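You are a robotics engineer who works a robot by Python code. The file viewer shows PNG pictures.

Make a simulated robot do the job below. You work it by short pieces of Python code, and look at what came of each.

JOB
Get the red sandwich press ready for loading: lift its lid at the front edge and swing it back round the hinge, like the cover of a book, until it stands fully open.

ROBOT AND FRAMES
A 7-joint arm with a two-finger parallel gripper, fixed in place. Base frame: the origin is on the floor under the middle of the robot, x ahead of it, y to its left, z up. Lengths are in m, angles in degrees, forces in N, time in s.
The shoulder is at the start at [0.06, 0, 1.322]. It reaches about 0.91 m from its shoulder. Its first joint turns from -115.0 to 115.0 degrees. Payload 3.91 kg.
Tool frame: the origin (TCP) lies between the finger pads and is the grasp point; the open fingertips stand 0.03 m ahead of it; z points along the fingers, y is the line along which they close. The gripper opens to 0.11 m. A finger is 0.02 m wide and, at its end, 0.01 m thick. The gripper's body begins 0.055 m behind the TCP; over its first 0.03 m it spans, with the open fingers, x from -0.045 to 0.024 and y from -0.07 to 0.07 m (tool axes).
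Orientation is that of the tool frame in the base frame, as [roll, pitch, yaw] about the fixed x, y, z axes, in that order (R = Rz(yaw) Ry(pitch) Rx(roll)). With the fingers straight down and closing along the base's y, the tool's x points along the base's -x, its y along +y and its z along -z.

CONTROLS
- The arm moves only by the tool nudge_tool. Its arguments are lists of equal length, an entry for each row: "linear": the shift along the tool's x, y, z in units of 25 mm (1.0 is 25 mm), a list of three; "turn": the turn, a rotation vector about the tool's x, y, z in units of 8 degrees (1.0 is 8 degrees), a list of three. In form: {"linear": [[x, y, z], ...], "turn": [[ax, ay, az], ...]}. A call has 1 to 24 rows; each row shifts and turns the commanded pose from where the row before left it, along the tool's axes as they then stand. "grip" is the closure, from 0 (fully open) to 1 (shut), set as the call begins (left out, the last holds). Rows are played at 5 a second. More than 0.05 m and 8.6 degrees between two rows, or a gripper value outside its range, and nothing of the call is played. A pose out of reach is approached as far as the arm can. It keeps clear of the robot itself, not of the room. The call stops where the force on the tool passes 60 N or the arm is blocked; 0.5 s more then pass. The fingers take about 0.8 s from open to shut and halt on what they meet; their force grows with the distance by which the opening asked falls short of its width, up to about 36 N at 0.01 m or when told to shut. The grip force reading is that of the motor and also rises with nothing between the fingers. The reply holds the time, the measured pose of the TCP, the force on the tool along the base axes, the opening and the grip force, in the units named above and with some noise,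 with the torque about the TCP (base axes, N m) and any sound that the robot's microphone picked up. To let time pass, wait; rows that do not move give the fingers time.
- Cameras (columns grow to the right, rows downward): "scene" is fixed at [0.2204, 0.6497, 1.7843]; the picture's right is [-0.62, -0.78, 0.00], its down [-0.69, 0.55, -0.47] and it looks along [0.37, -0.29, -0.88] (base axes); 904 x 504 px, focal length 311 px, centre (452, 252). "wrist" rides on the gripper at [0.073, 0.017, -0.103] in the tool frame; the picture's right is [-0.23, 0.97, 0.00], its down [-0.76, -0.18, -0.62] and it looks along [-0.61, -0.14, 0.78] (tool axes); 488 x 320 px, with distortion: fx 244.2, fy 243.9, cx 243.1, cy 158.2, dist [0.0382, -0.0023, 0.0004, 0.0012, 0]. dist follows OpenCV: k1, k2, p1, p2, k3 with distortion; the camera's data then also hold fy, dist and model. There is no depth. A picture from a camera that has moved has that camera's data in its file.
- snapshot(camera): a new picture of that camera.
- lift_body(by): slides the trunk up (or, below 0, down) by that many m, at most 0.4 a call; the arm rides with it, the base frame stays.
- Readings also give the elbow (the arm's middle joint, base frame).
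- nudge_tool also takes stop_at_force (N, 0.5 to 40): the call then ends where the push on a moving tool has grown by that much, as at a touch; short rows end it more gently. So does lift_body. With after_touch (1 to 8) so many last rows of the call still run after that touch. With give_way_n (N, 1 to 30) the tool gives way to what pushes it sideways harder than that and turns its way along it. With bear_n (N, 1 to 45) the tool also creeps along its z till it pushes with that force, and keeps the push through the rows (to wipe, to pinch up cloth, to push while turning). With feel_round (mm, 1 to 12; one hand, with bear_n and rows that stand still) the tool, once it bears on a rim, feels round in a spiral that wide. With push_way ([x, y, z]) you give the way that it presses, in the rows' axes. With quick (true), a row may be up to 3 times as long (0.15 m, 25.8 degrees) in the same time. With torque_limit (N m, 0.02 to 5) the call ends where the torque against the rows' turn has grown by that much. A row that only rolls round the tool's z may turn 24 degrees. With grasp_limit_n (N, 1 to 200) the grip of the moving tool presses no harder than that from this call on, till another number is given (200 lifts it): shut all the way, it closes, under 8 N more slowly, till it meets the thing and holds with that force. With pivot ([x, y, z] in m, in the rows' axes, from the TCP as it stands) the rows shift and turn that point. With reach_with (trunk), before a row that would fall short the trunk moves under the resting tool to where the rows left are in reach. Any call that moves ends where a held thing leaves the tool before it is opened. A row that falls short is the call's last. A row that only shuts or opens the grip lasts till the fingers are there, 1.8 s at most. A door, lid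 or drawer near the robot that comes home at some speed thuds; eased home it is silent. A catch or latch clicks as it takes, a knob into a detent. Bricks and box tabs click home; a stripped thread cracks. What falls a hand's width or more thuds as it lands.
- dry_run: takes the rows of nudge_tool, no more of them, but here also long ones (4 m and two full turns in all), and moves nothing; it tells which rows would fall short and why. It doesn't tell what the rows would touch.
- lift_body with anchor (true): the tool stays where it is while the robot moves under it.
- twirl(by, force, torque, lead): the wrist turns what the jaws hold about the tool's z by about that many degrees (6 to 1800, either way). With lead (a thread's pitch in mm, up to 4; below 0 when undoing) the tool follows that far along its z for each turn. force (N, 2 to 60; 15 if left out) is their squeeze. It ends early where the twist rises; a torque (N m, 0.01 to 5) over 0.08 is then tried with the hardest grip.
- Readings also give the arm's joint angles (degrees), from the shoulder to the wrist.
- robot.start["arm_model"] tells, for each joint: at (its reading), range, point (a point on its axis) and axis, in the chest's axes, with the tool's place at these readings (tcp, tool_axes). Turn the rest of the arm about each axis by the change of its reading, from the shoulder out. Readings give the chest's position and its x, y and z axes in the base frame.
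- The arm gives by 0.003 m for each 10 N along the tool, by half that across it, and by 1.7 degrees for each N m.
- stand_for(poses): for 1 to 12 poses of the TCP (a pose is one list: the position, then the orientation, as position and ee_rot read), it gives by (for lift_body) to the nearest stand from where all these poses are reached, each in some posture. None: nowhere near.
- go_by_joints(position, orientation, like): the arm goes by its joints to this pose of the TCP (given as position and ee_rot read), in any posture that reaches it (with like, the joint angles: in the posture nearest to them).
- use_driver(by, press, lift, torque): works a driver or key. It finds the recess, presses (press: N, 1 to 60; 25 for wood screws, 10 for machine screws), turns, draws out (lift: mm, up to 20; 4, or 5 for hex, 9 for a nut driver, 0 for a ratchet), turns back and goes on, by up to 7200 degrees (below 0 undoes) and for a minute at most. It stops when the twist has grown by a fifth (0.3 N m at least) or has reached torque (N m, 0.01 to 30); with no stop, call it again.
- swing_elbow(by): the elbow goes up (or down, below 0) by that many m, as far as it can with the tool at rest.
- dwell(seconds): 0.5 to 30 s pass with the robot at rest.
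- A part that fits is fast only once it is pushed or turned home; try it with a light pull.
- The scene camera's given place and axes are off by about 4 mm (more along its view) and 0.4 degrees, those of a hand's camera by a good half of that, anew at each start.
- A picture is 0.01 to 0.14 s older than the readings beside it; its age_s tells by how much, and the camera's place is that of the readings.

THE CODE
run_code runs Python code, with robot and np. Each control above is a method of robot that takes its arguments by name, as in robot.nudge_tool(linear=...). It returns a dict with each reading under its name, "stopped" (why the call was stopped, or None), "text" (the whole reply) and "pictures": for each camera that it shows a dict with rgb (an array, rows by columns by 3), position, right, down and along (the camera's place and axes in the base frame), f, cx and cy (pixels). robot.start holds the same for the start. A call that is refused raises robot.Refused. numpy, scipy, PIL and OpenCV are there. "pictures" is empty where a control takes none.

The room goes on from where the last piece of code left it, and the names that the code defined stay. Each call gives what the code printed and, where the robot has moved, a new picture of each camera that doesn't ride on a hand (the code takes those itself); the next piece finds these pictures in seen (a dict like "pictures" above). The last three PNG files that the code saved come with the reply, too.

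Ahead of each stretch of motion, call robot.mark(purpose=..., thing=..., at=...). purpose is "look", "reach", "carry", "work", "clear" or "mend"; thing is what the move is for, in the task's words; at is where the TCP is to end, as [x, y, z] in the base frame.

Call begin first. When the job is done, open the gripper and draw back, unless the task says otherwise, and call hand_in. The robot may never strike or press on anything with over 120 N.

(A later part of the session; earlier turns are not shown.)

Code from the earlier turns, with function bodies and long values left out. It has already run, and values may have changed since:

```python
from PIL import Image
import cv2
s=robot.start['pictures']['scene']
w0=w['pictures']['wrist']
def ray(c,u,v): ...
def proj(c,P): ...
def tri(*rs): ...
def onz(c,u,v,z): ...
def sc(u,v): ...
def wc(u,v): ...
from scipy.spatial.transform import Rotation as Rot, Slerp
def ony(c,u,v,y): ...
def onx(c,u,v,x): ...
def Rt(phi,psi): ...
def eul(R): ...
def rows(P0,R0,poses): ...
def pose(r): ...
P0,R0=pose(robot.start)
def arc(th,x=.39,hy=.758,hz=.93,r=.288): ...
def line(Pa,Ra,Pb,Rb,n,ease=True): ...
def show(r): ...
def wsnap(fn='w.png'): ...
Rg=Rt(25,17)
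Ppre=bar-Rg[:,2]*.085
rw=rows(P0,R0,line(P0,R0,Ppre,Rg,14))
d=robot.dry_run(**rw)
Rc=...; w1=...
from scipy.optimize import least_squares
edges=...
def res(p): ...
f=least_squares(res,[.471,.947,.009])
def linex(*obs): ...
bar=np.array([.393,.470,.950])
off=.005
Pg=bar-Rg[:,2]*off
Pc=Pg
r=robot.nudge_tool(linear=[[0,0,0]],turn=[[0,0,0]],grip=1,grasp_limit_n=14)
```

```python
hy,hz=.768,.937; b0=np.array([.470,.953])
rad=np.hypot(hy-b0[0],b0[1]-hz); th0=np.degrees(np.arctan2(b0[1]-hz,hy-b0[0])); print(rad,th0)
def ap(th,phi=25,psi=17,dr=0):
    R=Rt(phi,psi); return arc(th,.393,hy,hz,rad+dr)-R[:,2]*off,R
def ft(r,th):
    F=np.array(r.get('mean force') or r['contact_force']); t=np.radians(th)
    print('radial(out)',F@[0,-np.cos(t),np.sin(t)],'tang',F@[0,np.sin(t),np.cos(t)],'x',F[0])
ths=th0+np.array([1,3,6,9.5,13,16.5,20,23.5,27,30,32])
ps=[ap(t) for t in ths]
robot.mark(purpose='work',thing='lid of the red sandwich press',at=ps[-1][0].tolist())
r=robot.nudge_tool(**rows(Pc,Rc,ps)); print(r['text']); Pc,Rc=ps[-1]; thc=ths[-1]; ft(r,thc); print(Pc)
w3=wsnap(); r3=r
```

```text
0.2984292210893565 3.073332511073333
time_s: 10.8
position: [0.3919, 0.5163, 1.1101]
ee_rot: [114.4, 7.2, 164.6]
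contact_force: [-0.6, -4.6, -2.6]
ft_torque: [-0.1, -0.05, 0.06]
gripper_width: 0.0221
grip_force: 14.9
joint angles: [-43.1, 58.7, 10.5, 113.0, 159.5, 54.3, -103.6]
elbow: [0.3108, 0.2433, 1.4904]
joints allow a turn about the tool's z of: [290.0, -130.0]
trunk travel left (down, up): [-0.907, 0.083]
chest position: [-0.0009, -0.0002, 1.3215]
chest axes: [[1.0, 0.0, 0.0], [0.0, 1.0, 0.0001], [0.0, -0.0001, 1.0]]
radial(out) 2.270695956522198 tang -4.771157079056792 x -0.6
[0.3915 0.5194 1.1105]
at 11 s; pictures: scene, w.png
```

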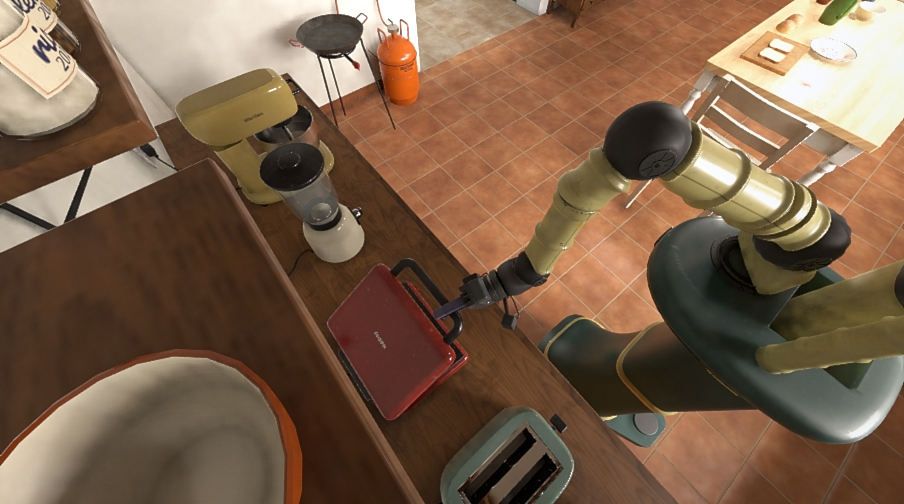

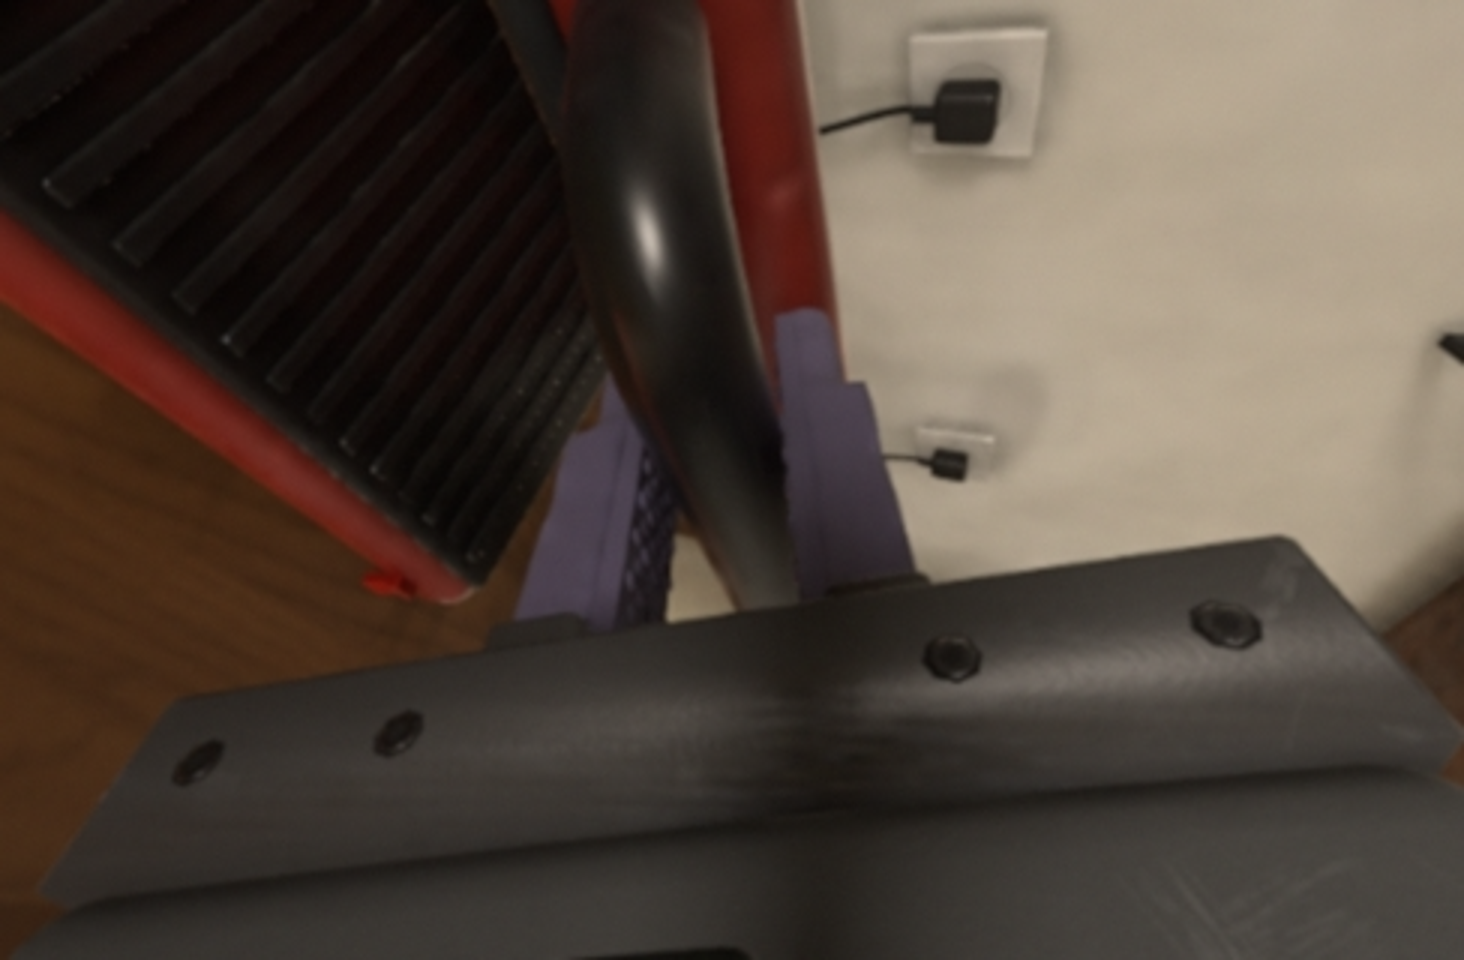

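```python
s3=seen['scene']
ths=thc+np.array([2,5.5,9.5,13.5,17.5,21.5,25.5,29.5,33,35])
ps=[ap(t,dr=.001*(i+1)/10) for i,t in enumerate(ths)]
robot.mark(purpose='work',thing='lid of the red sandwich press',at=ps[-1][0].tolist())
r=robot.nudge_tool(**rows(Pc,Rc,ps)); print(r['text']); Pc,Rc=ps[-1]; thc=ths[-1]; ft(r,thc); print(Pc)
w4=wsnap(); r4=r
```

```text
time_s: 13.1
position: [0.3927, 0.6603, 1.2193]
ee_rot: [114.3, 7.1, 164.4]
contact_force: [1.4, -1.5, -0.9]
ft_torque: [-0.17, 0.0, 0.03]
gripper_width: 0.0221
grip_force: 14.2
joint angles: [-55.4, 53.3, 8.2, 89.0, 164.3, 27.5, -94.2]
elbow: [0.2413, 0.2804, 1.5235]
joints allow a turn about the tool's z of: [260.0, -190.0]
trunk travel left (down, up): [-0.907, 0.083]
chest position: [-0.0005, 0.0, 1.3221]
chest axes: [[1.0, 0.0, -0.0003], [0.0, 1.0, -0.0001], [0.0003, 0.0001, 1.0]]
radial(out) -0.3348909052187566 tang -1.7169298417820575 x 1.4
[0.3915 0.6616 1.2205]
at 13 s; pictures: scene, w.png
```

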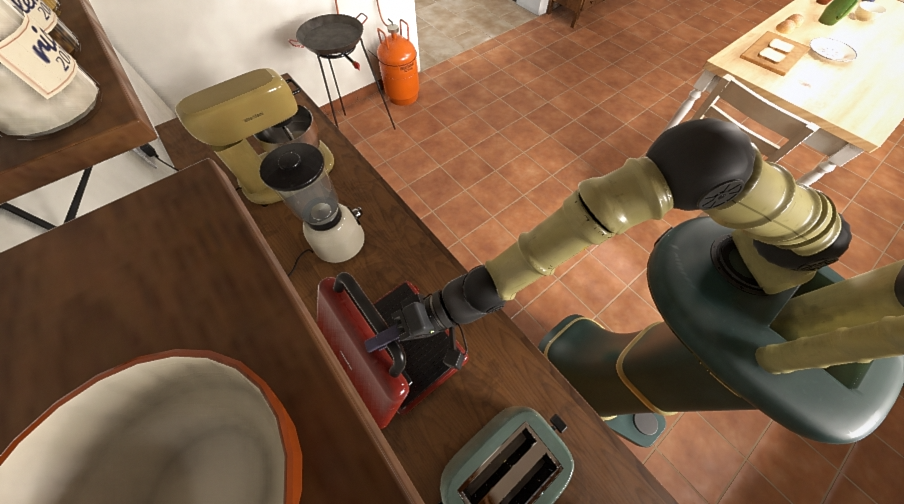

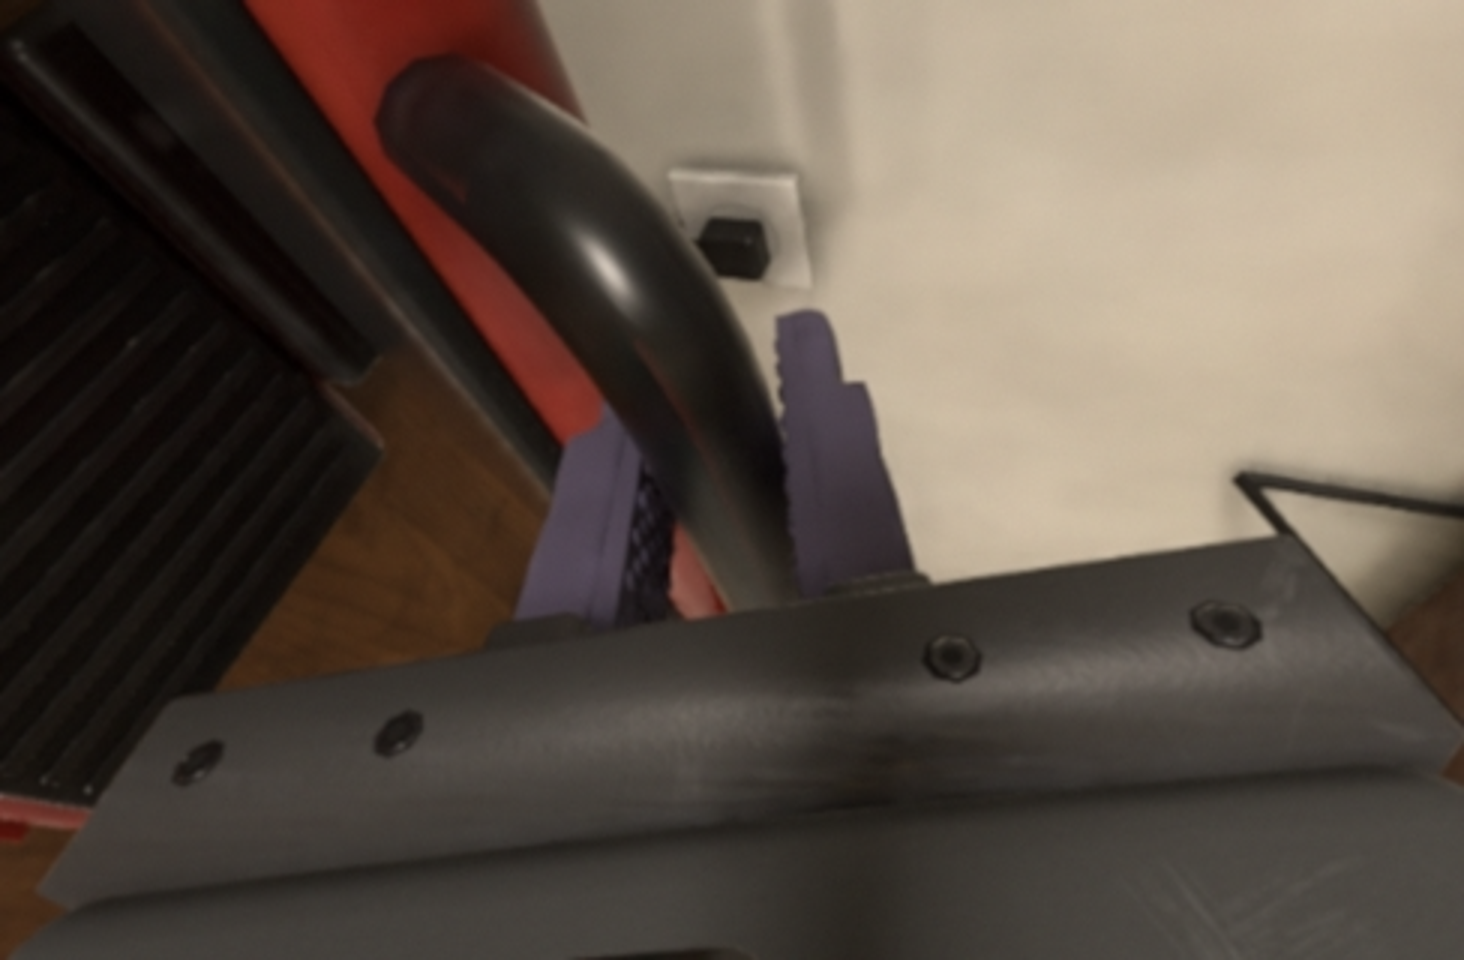

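```python
s4=seen['scene']
ths=thc+np.array([2,5.5,9.5,13.5,17,20,22])
def ph(t): return float(np.interp(t,[70,92,100],[25,17,14]))
ps=[ap(t,ph(t),dr=.001) for t in ths]
ps2=[ap(t,ph(t),dr=.001) for t in np.arange(94,112,1.5)]
d=robot.dry_run(**rows(Pc,Rc,ps+ps2)); print(d['text'])
d=robot.dry_run(**rows(Pc,Rc,ps)); print(d['text'])
if 'every row' in d['text']:
    robot.mark(purpose='work',thing='lid of the red sandwich press',at=ps[-1][0].tolist())
    r=robot.nudge_tool(**rows(Pc,Rc,ps)); print(r['text']); Pc,Rc=ps[-1]; thc=ths[-1]; ft(r,thc); print(Pc)
    w5=wsnap(); r5=r
```

```text
would fall short: row 16, 17, 18, 19 (row 16: the arm is stretched; short by 0.007 m and 0.0 degrees; no clear posture reaches the last pose from here; with reach_with the robot looks for a place from which the rows are in reach)
every row is in reach
time_s: 14.9
position: [0.3919, 0.7741, 1.2393]
ee_rot: [106.2, 4.7, 163.4]
contact_force: [2.6, 0.2, 5.1]
ft_torque: [-0.2, 0.14, -0.07]
gripper_width: 0.0221
grip_force: 14.1
joint angles: [-65.5, 66.0, -0.6, 59.2, 160.3, 20.1, -77.7]
elbow: [0.2162, 0.333, 1.4473]
joints allow a turn about the tool's z of: [260.0, -190.0]
trunk travel left (down, up): [-0.907, 0.083]
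chest position: [0.001, 0.001, 1.3231]
chest axes: [[1.0, 0.0, -0.0004], [0.0, 1.0, 0.0], [0.0004, 0.0, 1.0]]
radial(out) 5.1038969545436625 tang 0.01535830068453753 x 2.6
[0.3915 0.7743 1.2376]
at 15 s; pictures: scene, w.png
```

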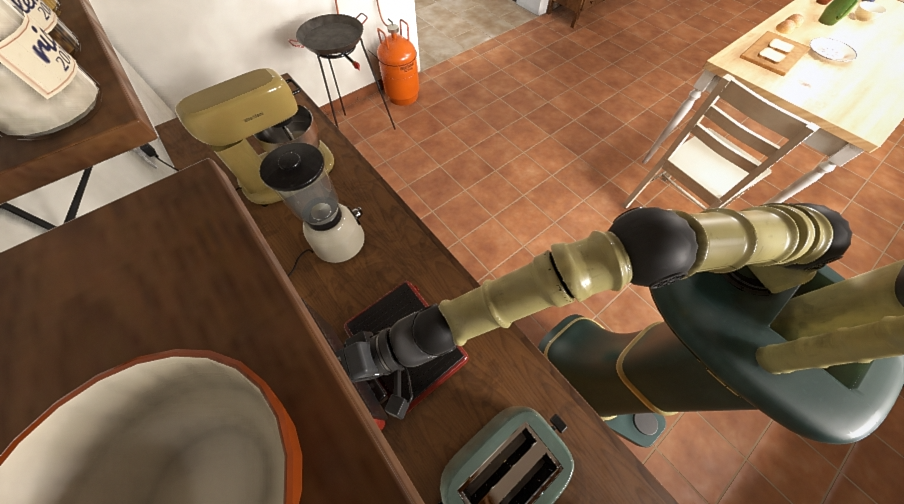

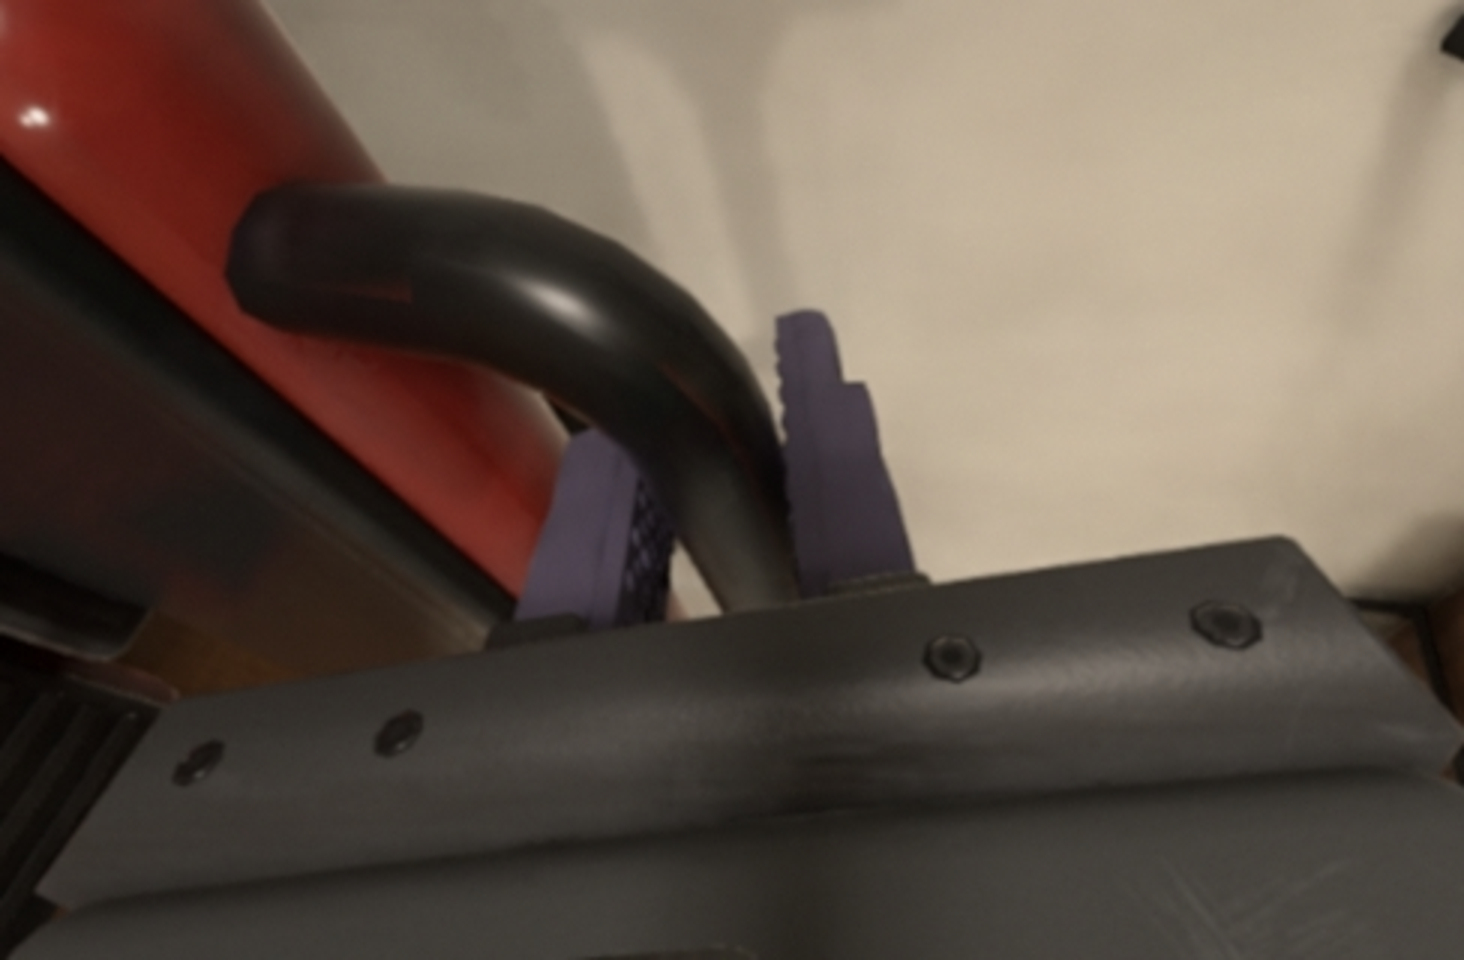

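```python
s5=seen['scene']
def ph(t): return float(np.interp(t,[92,102],[17,11]))
ths=np.arange(93.5,104.6,1.0)
ps=[ap(t,ph(t),dr=float(np.interp(t,[92,97],[.001,.0035]))) for t in ths]
d=robot.dry_run(**rows(Pc,Rc,ps)); print(d['text'])
robot.mark(purpose='work',thing='lid of the red sandwich press',at=ps[-1][0].tolist())
r=robot.nudge_tool(**rows(Pc,Rc,ps),stop_at_force=3.5); print(r['text'])
Pm,Rm=pose(r); b=Pm+Rm[:,2]*off; thm=np.degrees(np.arctan2(b[2]-hz,hy-b[1])); print('polar',thm,ps[-1][0]); ft(r,thm)
w6=wsnap(); r6=r
```

```text
every row is in reach
time_s: 17.1
position: [0.3913, 0.8105, 1.2374]
ee_rot: [102.1, 3.3, 163.2]
contact_force: [1.2, 2.0, 3.1]
ft_torque: [0.07, 0.06, 0.04]
gripper_width: 0.0221
grip_force: 13.7
joint angles: [-66.1, 73.6, 0.6, 44.9, 159.4, 17.3, -75.5]
elbow: [0.214, 0.3495, 1.3961]
joints allow a turn about the tool's z of: [260.0, -180.0]
trunk travel left (down, up): [-0.908, 0.082]
chest position: [0.0007, 0.0011, 1.3231]
chest axes: [[1.0, 0.0, -0.0002], [0.0, 1.0, -0.0001], [0.0002, 0.0001, 1.0]]
stopped in row 8: the force on the tool changed by as much as was asked; the commanded pose now lies on the row's line, as far along as the tool got
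polar 98.95328871275235 [0.3915 0.8389 1.2302]
radial(out) 3.3734865681316624 tang 1.4931806235801675 x 1.2
at 17 s; pictures: scene, w.png
```

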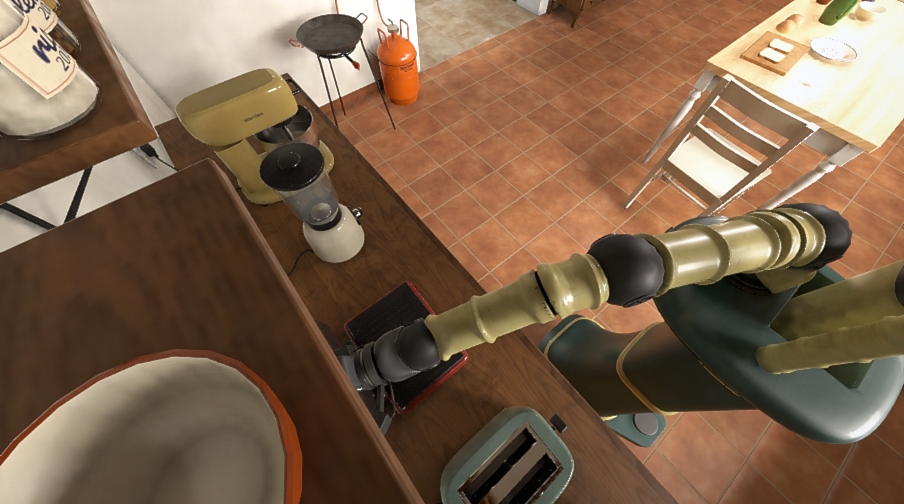

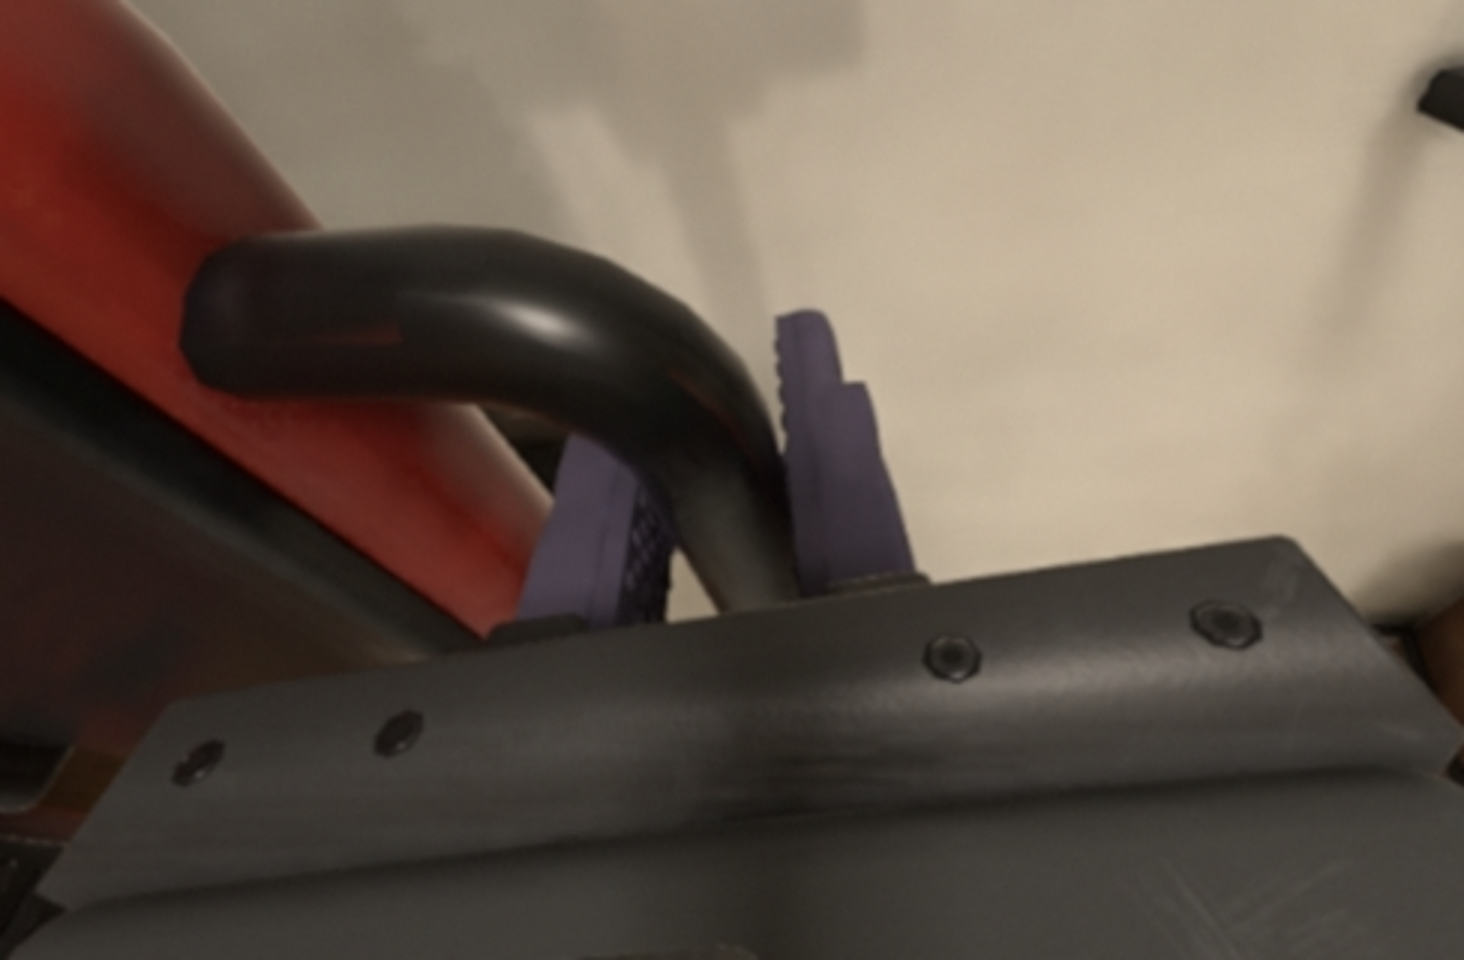

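```python
s6=seen['scene']
Pc,Rc=ap(99.0,ph(99.0),dr=.0035)
ths=np.arange(100,105.1,1.0)
ps=[ap(t,ph(t),dr=float(np.interp(t,[99,104],[.0035,.0045]))) for t in ths]
d=robot.dry_run(**rows(Pc,Rc,ps)); print(d['text'])
if 'every row' not in d['text']:
    ps[-1]=ap(104.5,11,dr=.0045); print(robot.dry_run(**rows(Pc,Rc,ps))['text'])
robot.mark(purpose='work',thing='lid of the red sandwich press',at=ps[-1][0].tolist())
r=robot.nudge_tool(**rows(Pc,Rc,ps),stop_at_force=5); print(r['text'])
Pm,Rm=pose(r); b=Pm+Rm[:,2]*off; thm=np.degrees(np.arctan2(b[2]-hz,hy-b[1])); print('polar',thm,ps[-1][0]); ft(r,thm)
w7=wsnap(); r7=r
```

```text
every row is in reach
time_s: 19.0
position: [0.3904, 0.8341, 1.234]
ee_rot: [100.3, 2.7, 163.5]
contact_force: [0.5, 1.9, 1.0]
ft_torque: [-0.03, 0.04, 0.16]
gripper_width: 0.0221
grip_force: 14.3
joint angles: [-65.7, 81.6, 6.1, 28.3, 150.2, 10.3, -70.6]
elbow: [0.2166, 0.3593, 1.3413]
joints allow a turn about the tool's z of: [280.0, -190.0]
trunk travel left (down, up): [-0.908, 0.082]
chest position: [0.0007, 0.0013, 1.323]
chest axes: [[1.0, 0.0, -0.0002], [0.0, 1.0, -0.0003], [0.0002, 0.0003, 1.0]]
stopped in row 6: the force on the tool changed by as much as was asked; the commanded pose now lies on the row's line, as far along as the tool got
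polar 103.44800918609792 [0.3915 0.8417 1.2305]
radial(out) 1.4144509156679481 tang 1.6153416379101055 x 0.5
at 19 s; pictures: scene, w.png
```

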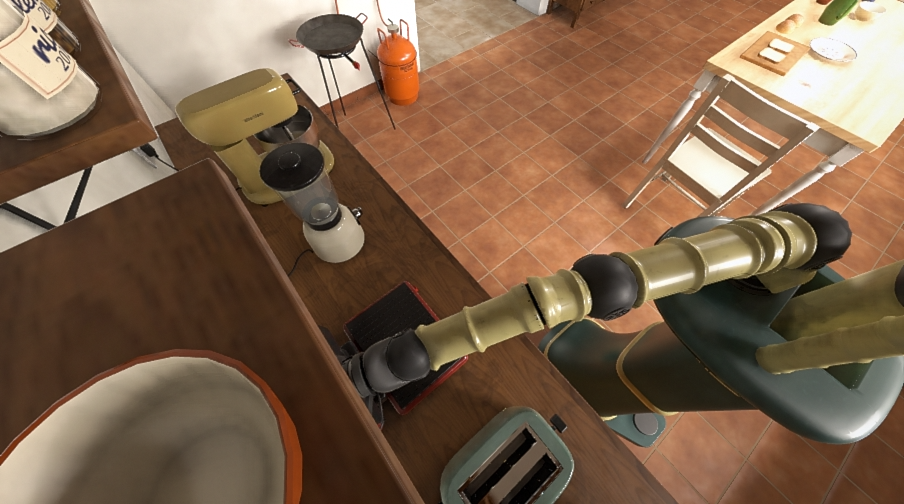

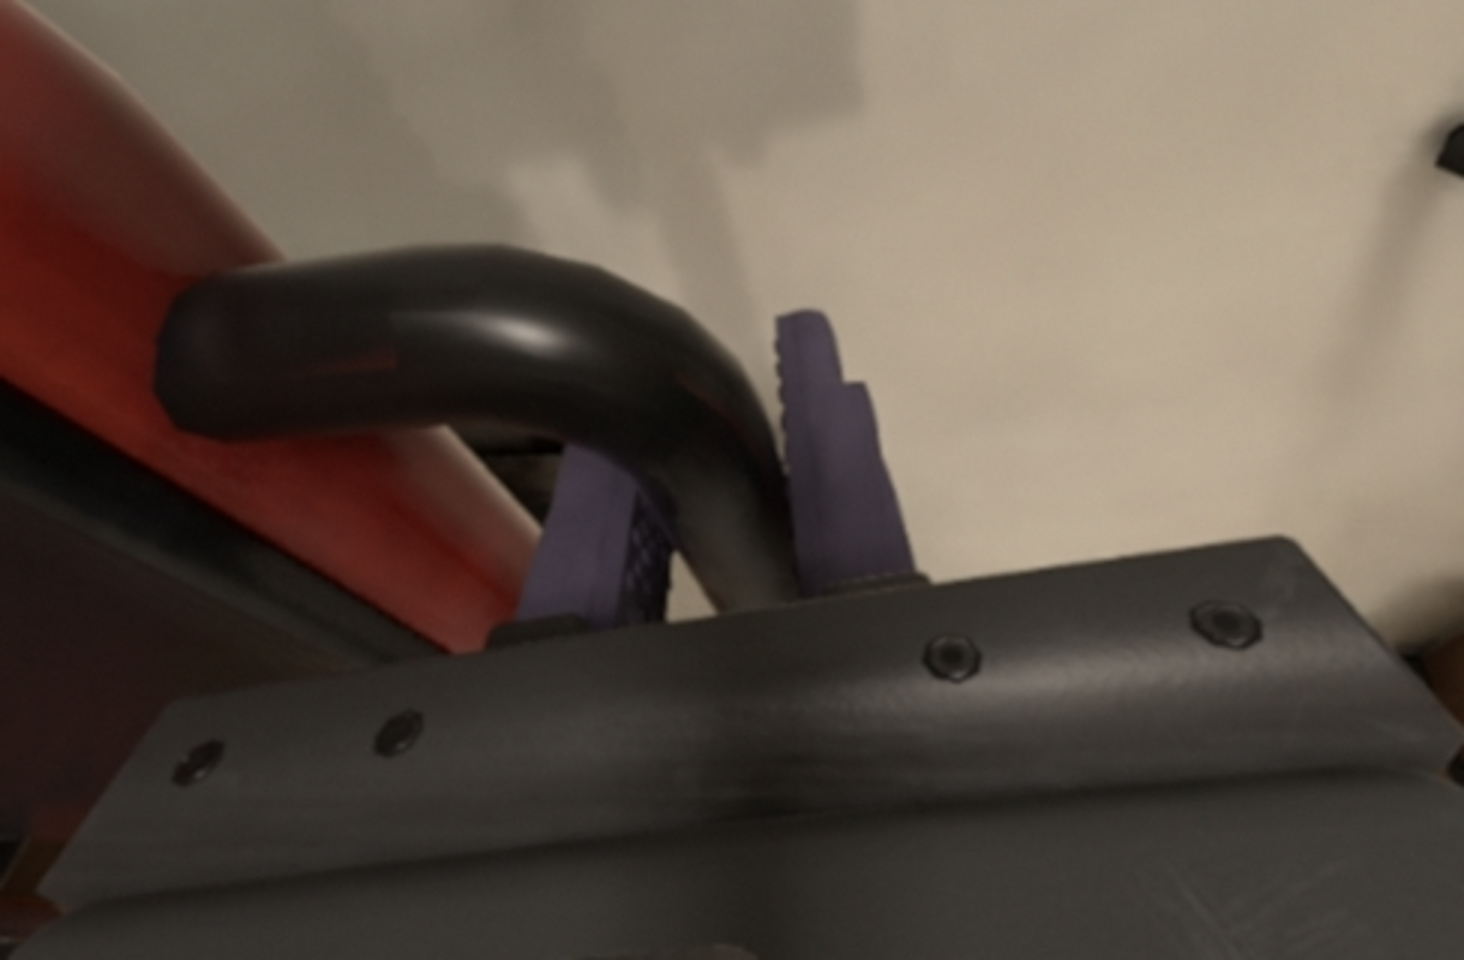

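```python
s7=seen['scene']
def crop(c,box=(320,260,490,430),k=5): return Image.fromarray(c['rgb']).crop(box).resize(((box[2]-box[0])*k,(box[3]-box[1])*k),Image.BICUBIC).point(lambda v:min(255,int(255*(v/255)**.65)))
o=Image.new('RGB',(1700,1700))
for i,c in enumerate([s4,s5,s6,s7]): o.paste(crop(c),(850*(i%2),850*(i//2)))
o.save('a.png')
def shift(a,b,box):
    f=lambda c:(c['rgb'][...,0].astype(np.float32)*1.5-c['rgb'][...,1])
    A=f(a);B=f(b);x0,y0,x1,y1=box
    up=lambda M:cv2.resize(M,None,fx=8,fy=8,interpolation=cv2.INTER_CUBIC)
    m=cv2.matchTemplate(up(B[y0-5:y1+5,x0-5:x1+5]),up(A[y0:y1,x0:x1]),cv2.TM_CCOEFF_NORMED)
    _,v,_,l=cv2.minMaxLoc(m);return np.array(l)/8-5,round(v,3)
for c in [s5,s6,s7]: print(shift(s4,c,(392,276,422,293)),shift(s5,c,(370,276,425,303)))
```

```text
(array([0., 0.]), 0.999) (array([0., 0.]), 1.0)
(array([0., 0.]), 0.998) (array([0., 0.]), 0.999)
(array([-0.75,  0.25]), 0.977) (array([-0.875,  0.125]), 0.987)
at 19 s; pictures: a.png
```

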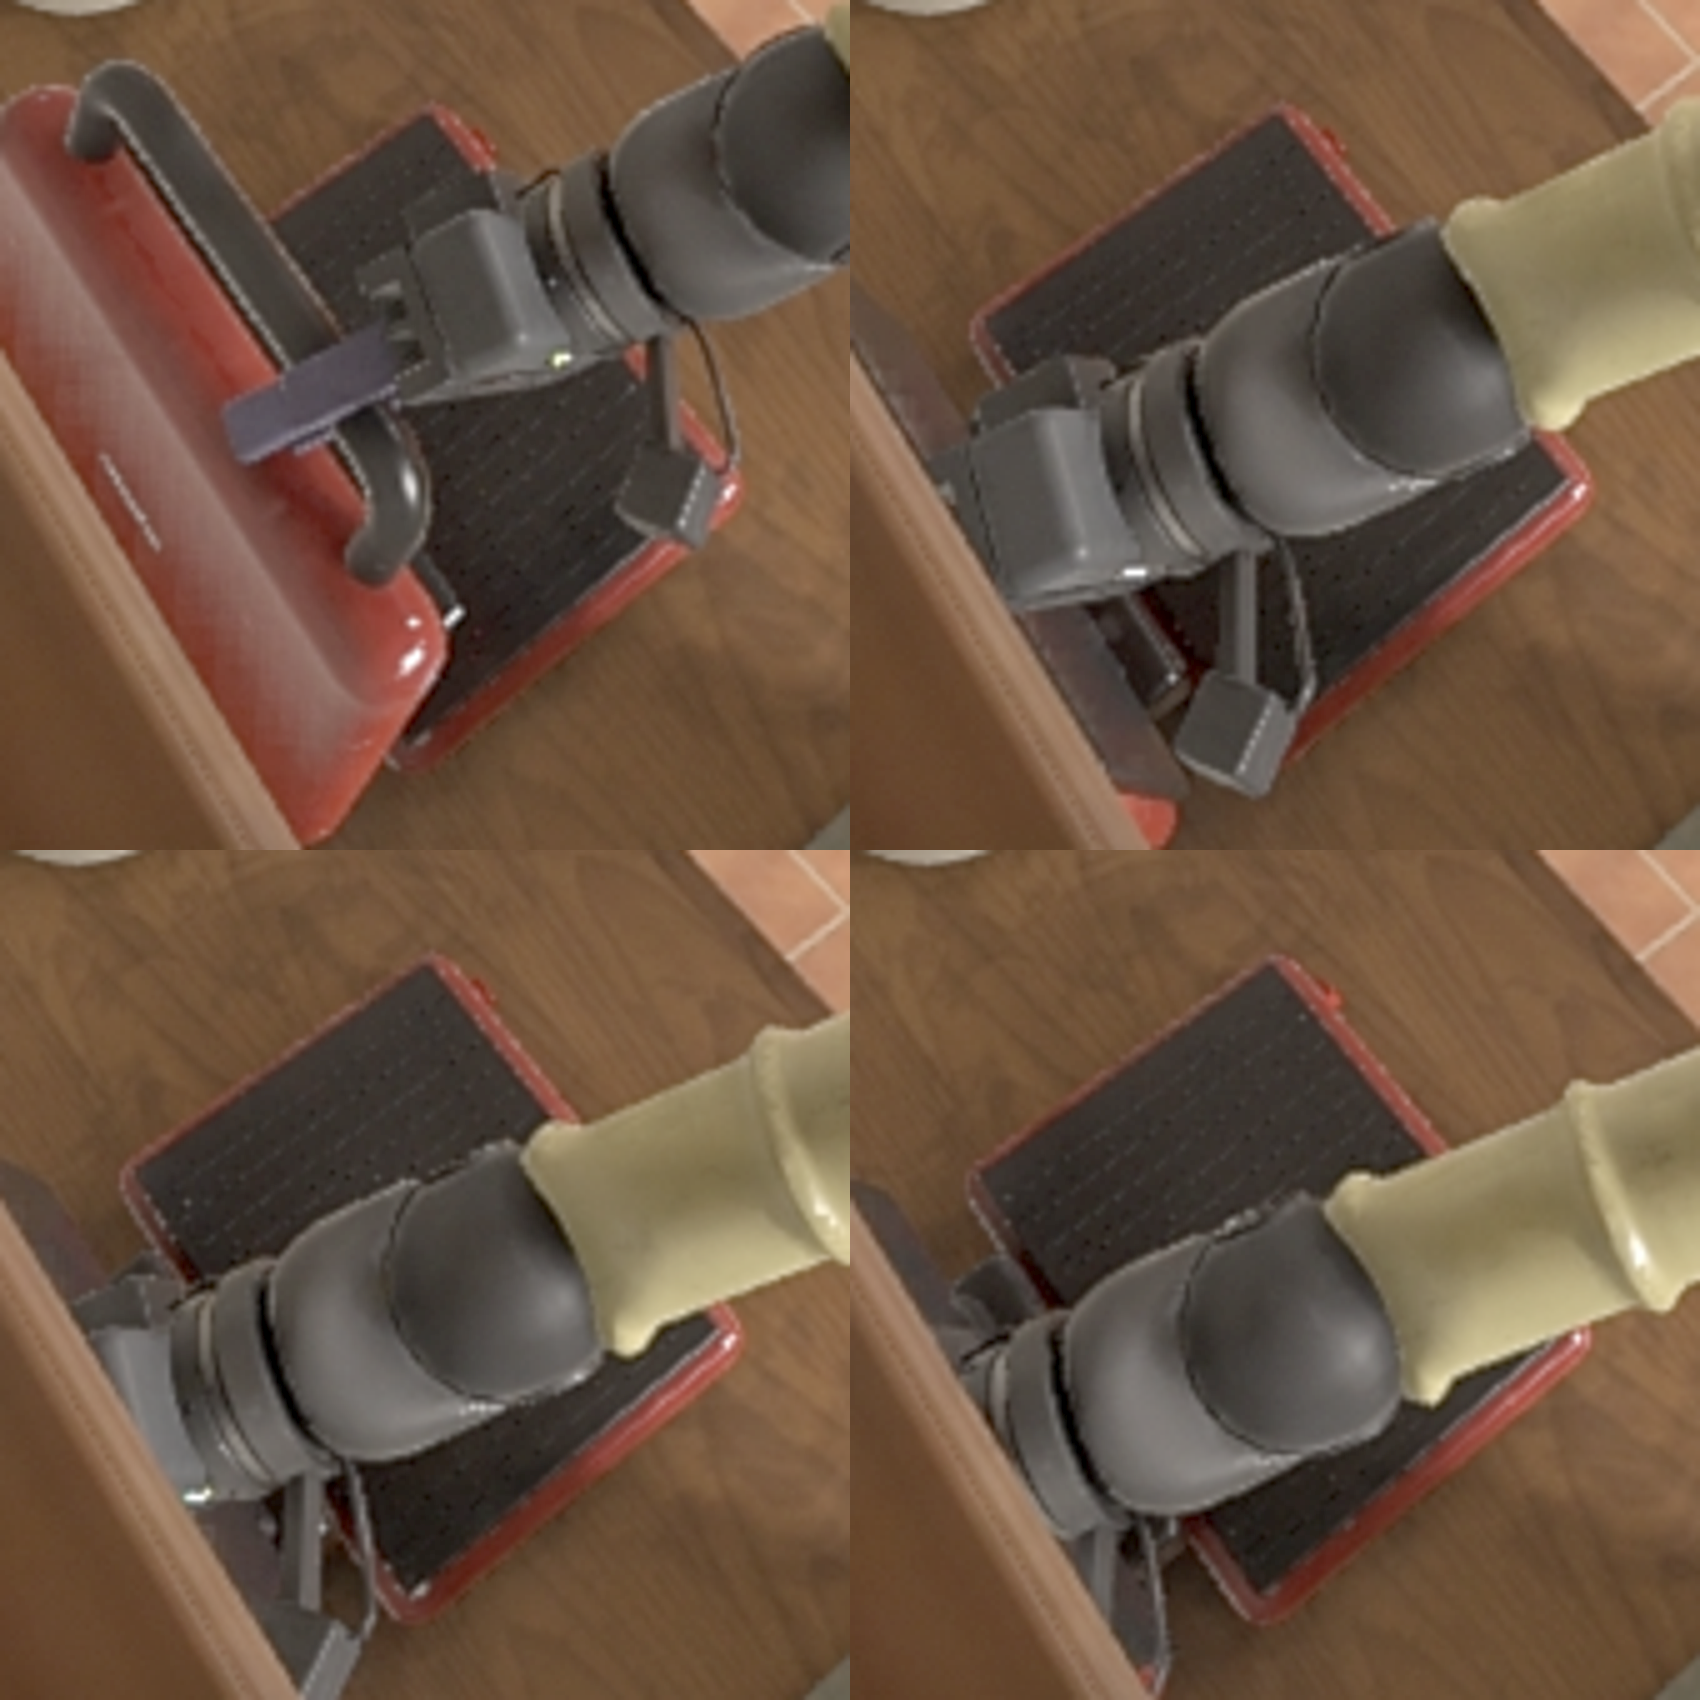

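```python
s7b=robot.snapshot(camera='scene')['pictures']['scene']
def shift2(a,b,box):
    f=lambda c:cv2.GaussianBlur(c['rgb'].astype(np.float32),(0,0),.7)
    A=f(a);B=f(b);x0,y0,x1,y1=box
    from scipy.ndimage import map_coordinates as mc
    yy,xx=np.mgrid[y0:y1,x0:x1]
    g=lambda p:np.concatenate([(mc(B[y0-5:y1+5,x0-5:x1+5,k].astype(float),[yy-y0+5+p[1],xx-x0+5+p[0]],order=3)*p[2]-A[y0:y1,x0:x1,k]).ravel() for k in range(3)])
    return least_squares(g,[0.,0.,1.]).x
for n,box,P in [('far front',(398,277,414,289),(.595,.527,.92)),('far rear',(341,318,354,334),(.595,.748,.92)),('near front',(458,357,471,368),(.31,.527,.92)),('near rear',(394,403,412,418),(.31,.748,.92))]:
    P=np.array(P); J=np.column_stack([proj(s,P+e*.001)-proj(s,P) for e in np.eye(3)])
    d=shift2(s6,s7,box); print(n,d,shift2(s6,s7b,box),'xy mm',np.linalg.solve(J[:,:2],d[:2]),'yz mm',np.linalg.solve(J[:,1:],d[:2]))
```

```text
far front [-1.0248  0.2291  0.9967] [-1.0263  0.2112  0.9949] xy mm [1.3079 2.8343] yz mm [3.2624 3.0137]
far rear [-1.0897  0.7193  1.0415] [-1.0852  0.7037  1.0434] xy mm [0.1041 3.3887] yz mm [3.3614 0.2399]
near front [-0.8021  1.0411  1.0076] [-0.8317  1.0651  1.0106] xy mm [-0.7203  3.3947] yz mm [ 2.4091 -6.9379]
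near rear [0.2804 0.3892 1.0665] [0.2624 0.4007 1.0677] xy mm [-1.1418 -0.062 ] yz mm [  1.1896 -10.9958]
at 19 s; pictures: none, as the robot has not moved
```

```python
Pc,Rc=ap(103.5,11,dr=.0044)
ps=[ap(t,11,dr=.0047) for t in [104,104.5,104.5,104.5,104.5]]
robot.mark(purpose='work',thing='lid of the red sandwich press',at=ps[-1][0].tolist())
r=robot.nudge_tool(**rows(Pc,Rc,[(Pc,Rc)]+ps),grip=1,grasp_limit_n=1.5); print(r['text']); Pc,Rc=ps[-1]
Pm,Rm=pose(r); b=Pm+Rm[:,2]*off; thm=np.degrees(np.arctan2(b[2]-hz,hy-b[1])); print('polar',thm,ps[-1][0]); ft(r,thm)
w8=wsnap(); r8=r
```

```text
time_s: 20.3
position: [0.3903, 0.8401, 1.2341]
ee_rot: [100.6, 2.9, 163.2]
contact_force: [-1.8, 0.5, -0.8]
mean force: [-1.19, 2.03, 0.04]
ft_torque: [-0.05, 0.05, 0.0]
gripper_width: 0.0221
grip_force: 4.1
joint angles: [-64.9, 85.2, 14.4, 20.9, 139.2, 5.5, -67.7]
elbow: [0.2146, 0.3569, 1.3201]
joints allow a turn about the tool's z of: [300.0, -210.0]
trunk travel left (down, up): [-0.908, 0.082]
chest position: [-0.0003, 0.0014, 1.3214]
chest axes: [[1.0, 0.0, 0.0001], [0.0, 1.0, -0.0004], [-0.0001, 0.0004, 1.0]]
polar 104.53512402628967 [0.3915 0.8392 1.2314]
radial(out) 0.5481958833873207 tang 1.9549888167038691 x -1.19
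at 20 s; pictures: scene, w.png
```

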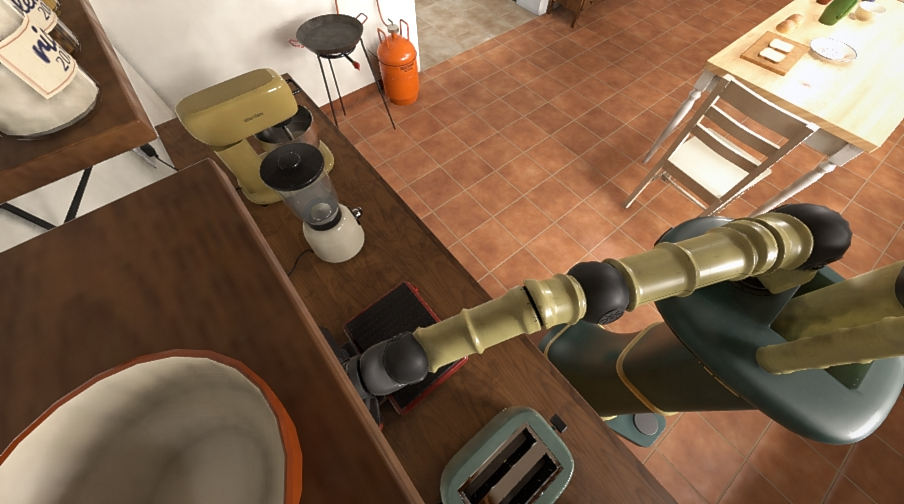

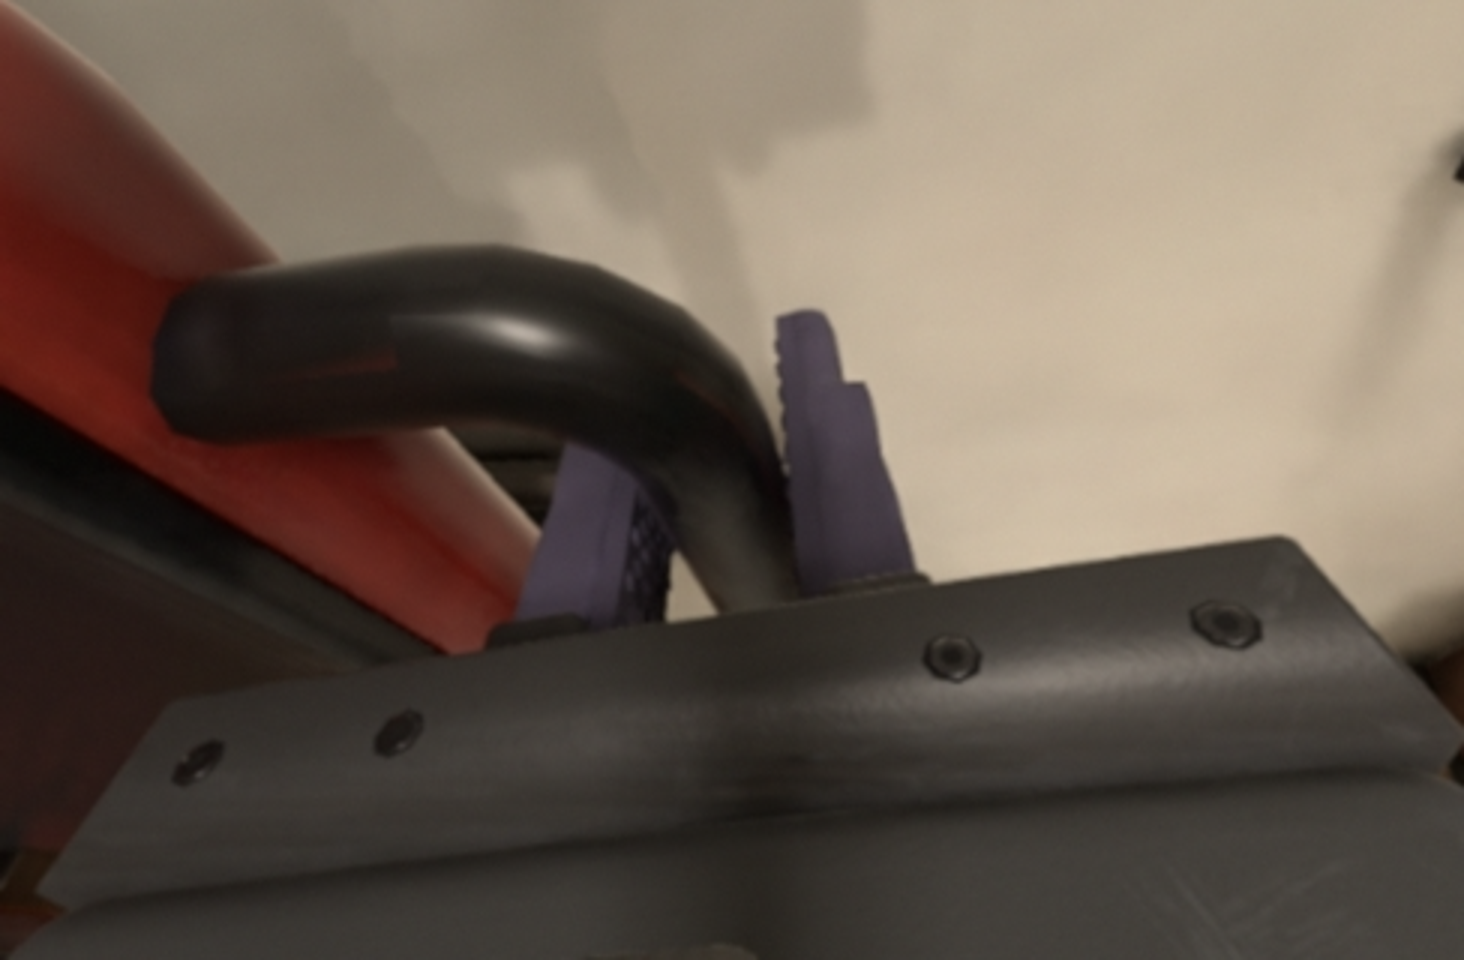

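```python
s8=seen['scene']
robot.mark(purpose='work',thing='lid of the red sandwich press',at=Pc.tolist())
Z=lambda n:dict(linear=[[0,0,0]]*n,turn=[[0,0,0]]*n)
r=robot.nudge_tool(**Z(2),grip=1-.0255/.11,grasp_limit_n=14); print(r['text']); ft(r,106)
w9=wsnap(); r9=r
```

```text
time_s: 21.8
position: [0.3904, 0.8386, 1.234]
ee_rot: [100.6, 2.9, 163.2]
contact_force: [0.7, 0.3, -0.3]
mean force: [-0.53, 0.3, -0.04]
ft_torque: [0.02, 0.0, -0.01]
gripper_width: 0.0261
grip_force: 0.0
joint angles: [-65.0, 85.0, 13.8, 21.3, 140.0, 5.7, -67.7]
elbow: [0.2167, 0.3601, 1.3195]
joints allow a turn about the tool's z of: [280.0, -210.0]
trunk travel left (down, up): [-0.908, 0.082]
chest position: [0.0, 0.0012, 1.3214]
chest axes: [[1.0, 0.0, 0.0], [0.0, 1.0, -0.0002], [0.0, 0.0002, 1.0]]
radial(out) 0.044240738907566954 tang 0.29940400301417563 x -0.53
at 22 s; pictures: scene, w.png
```

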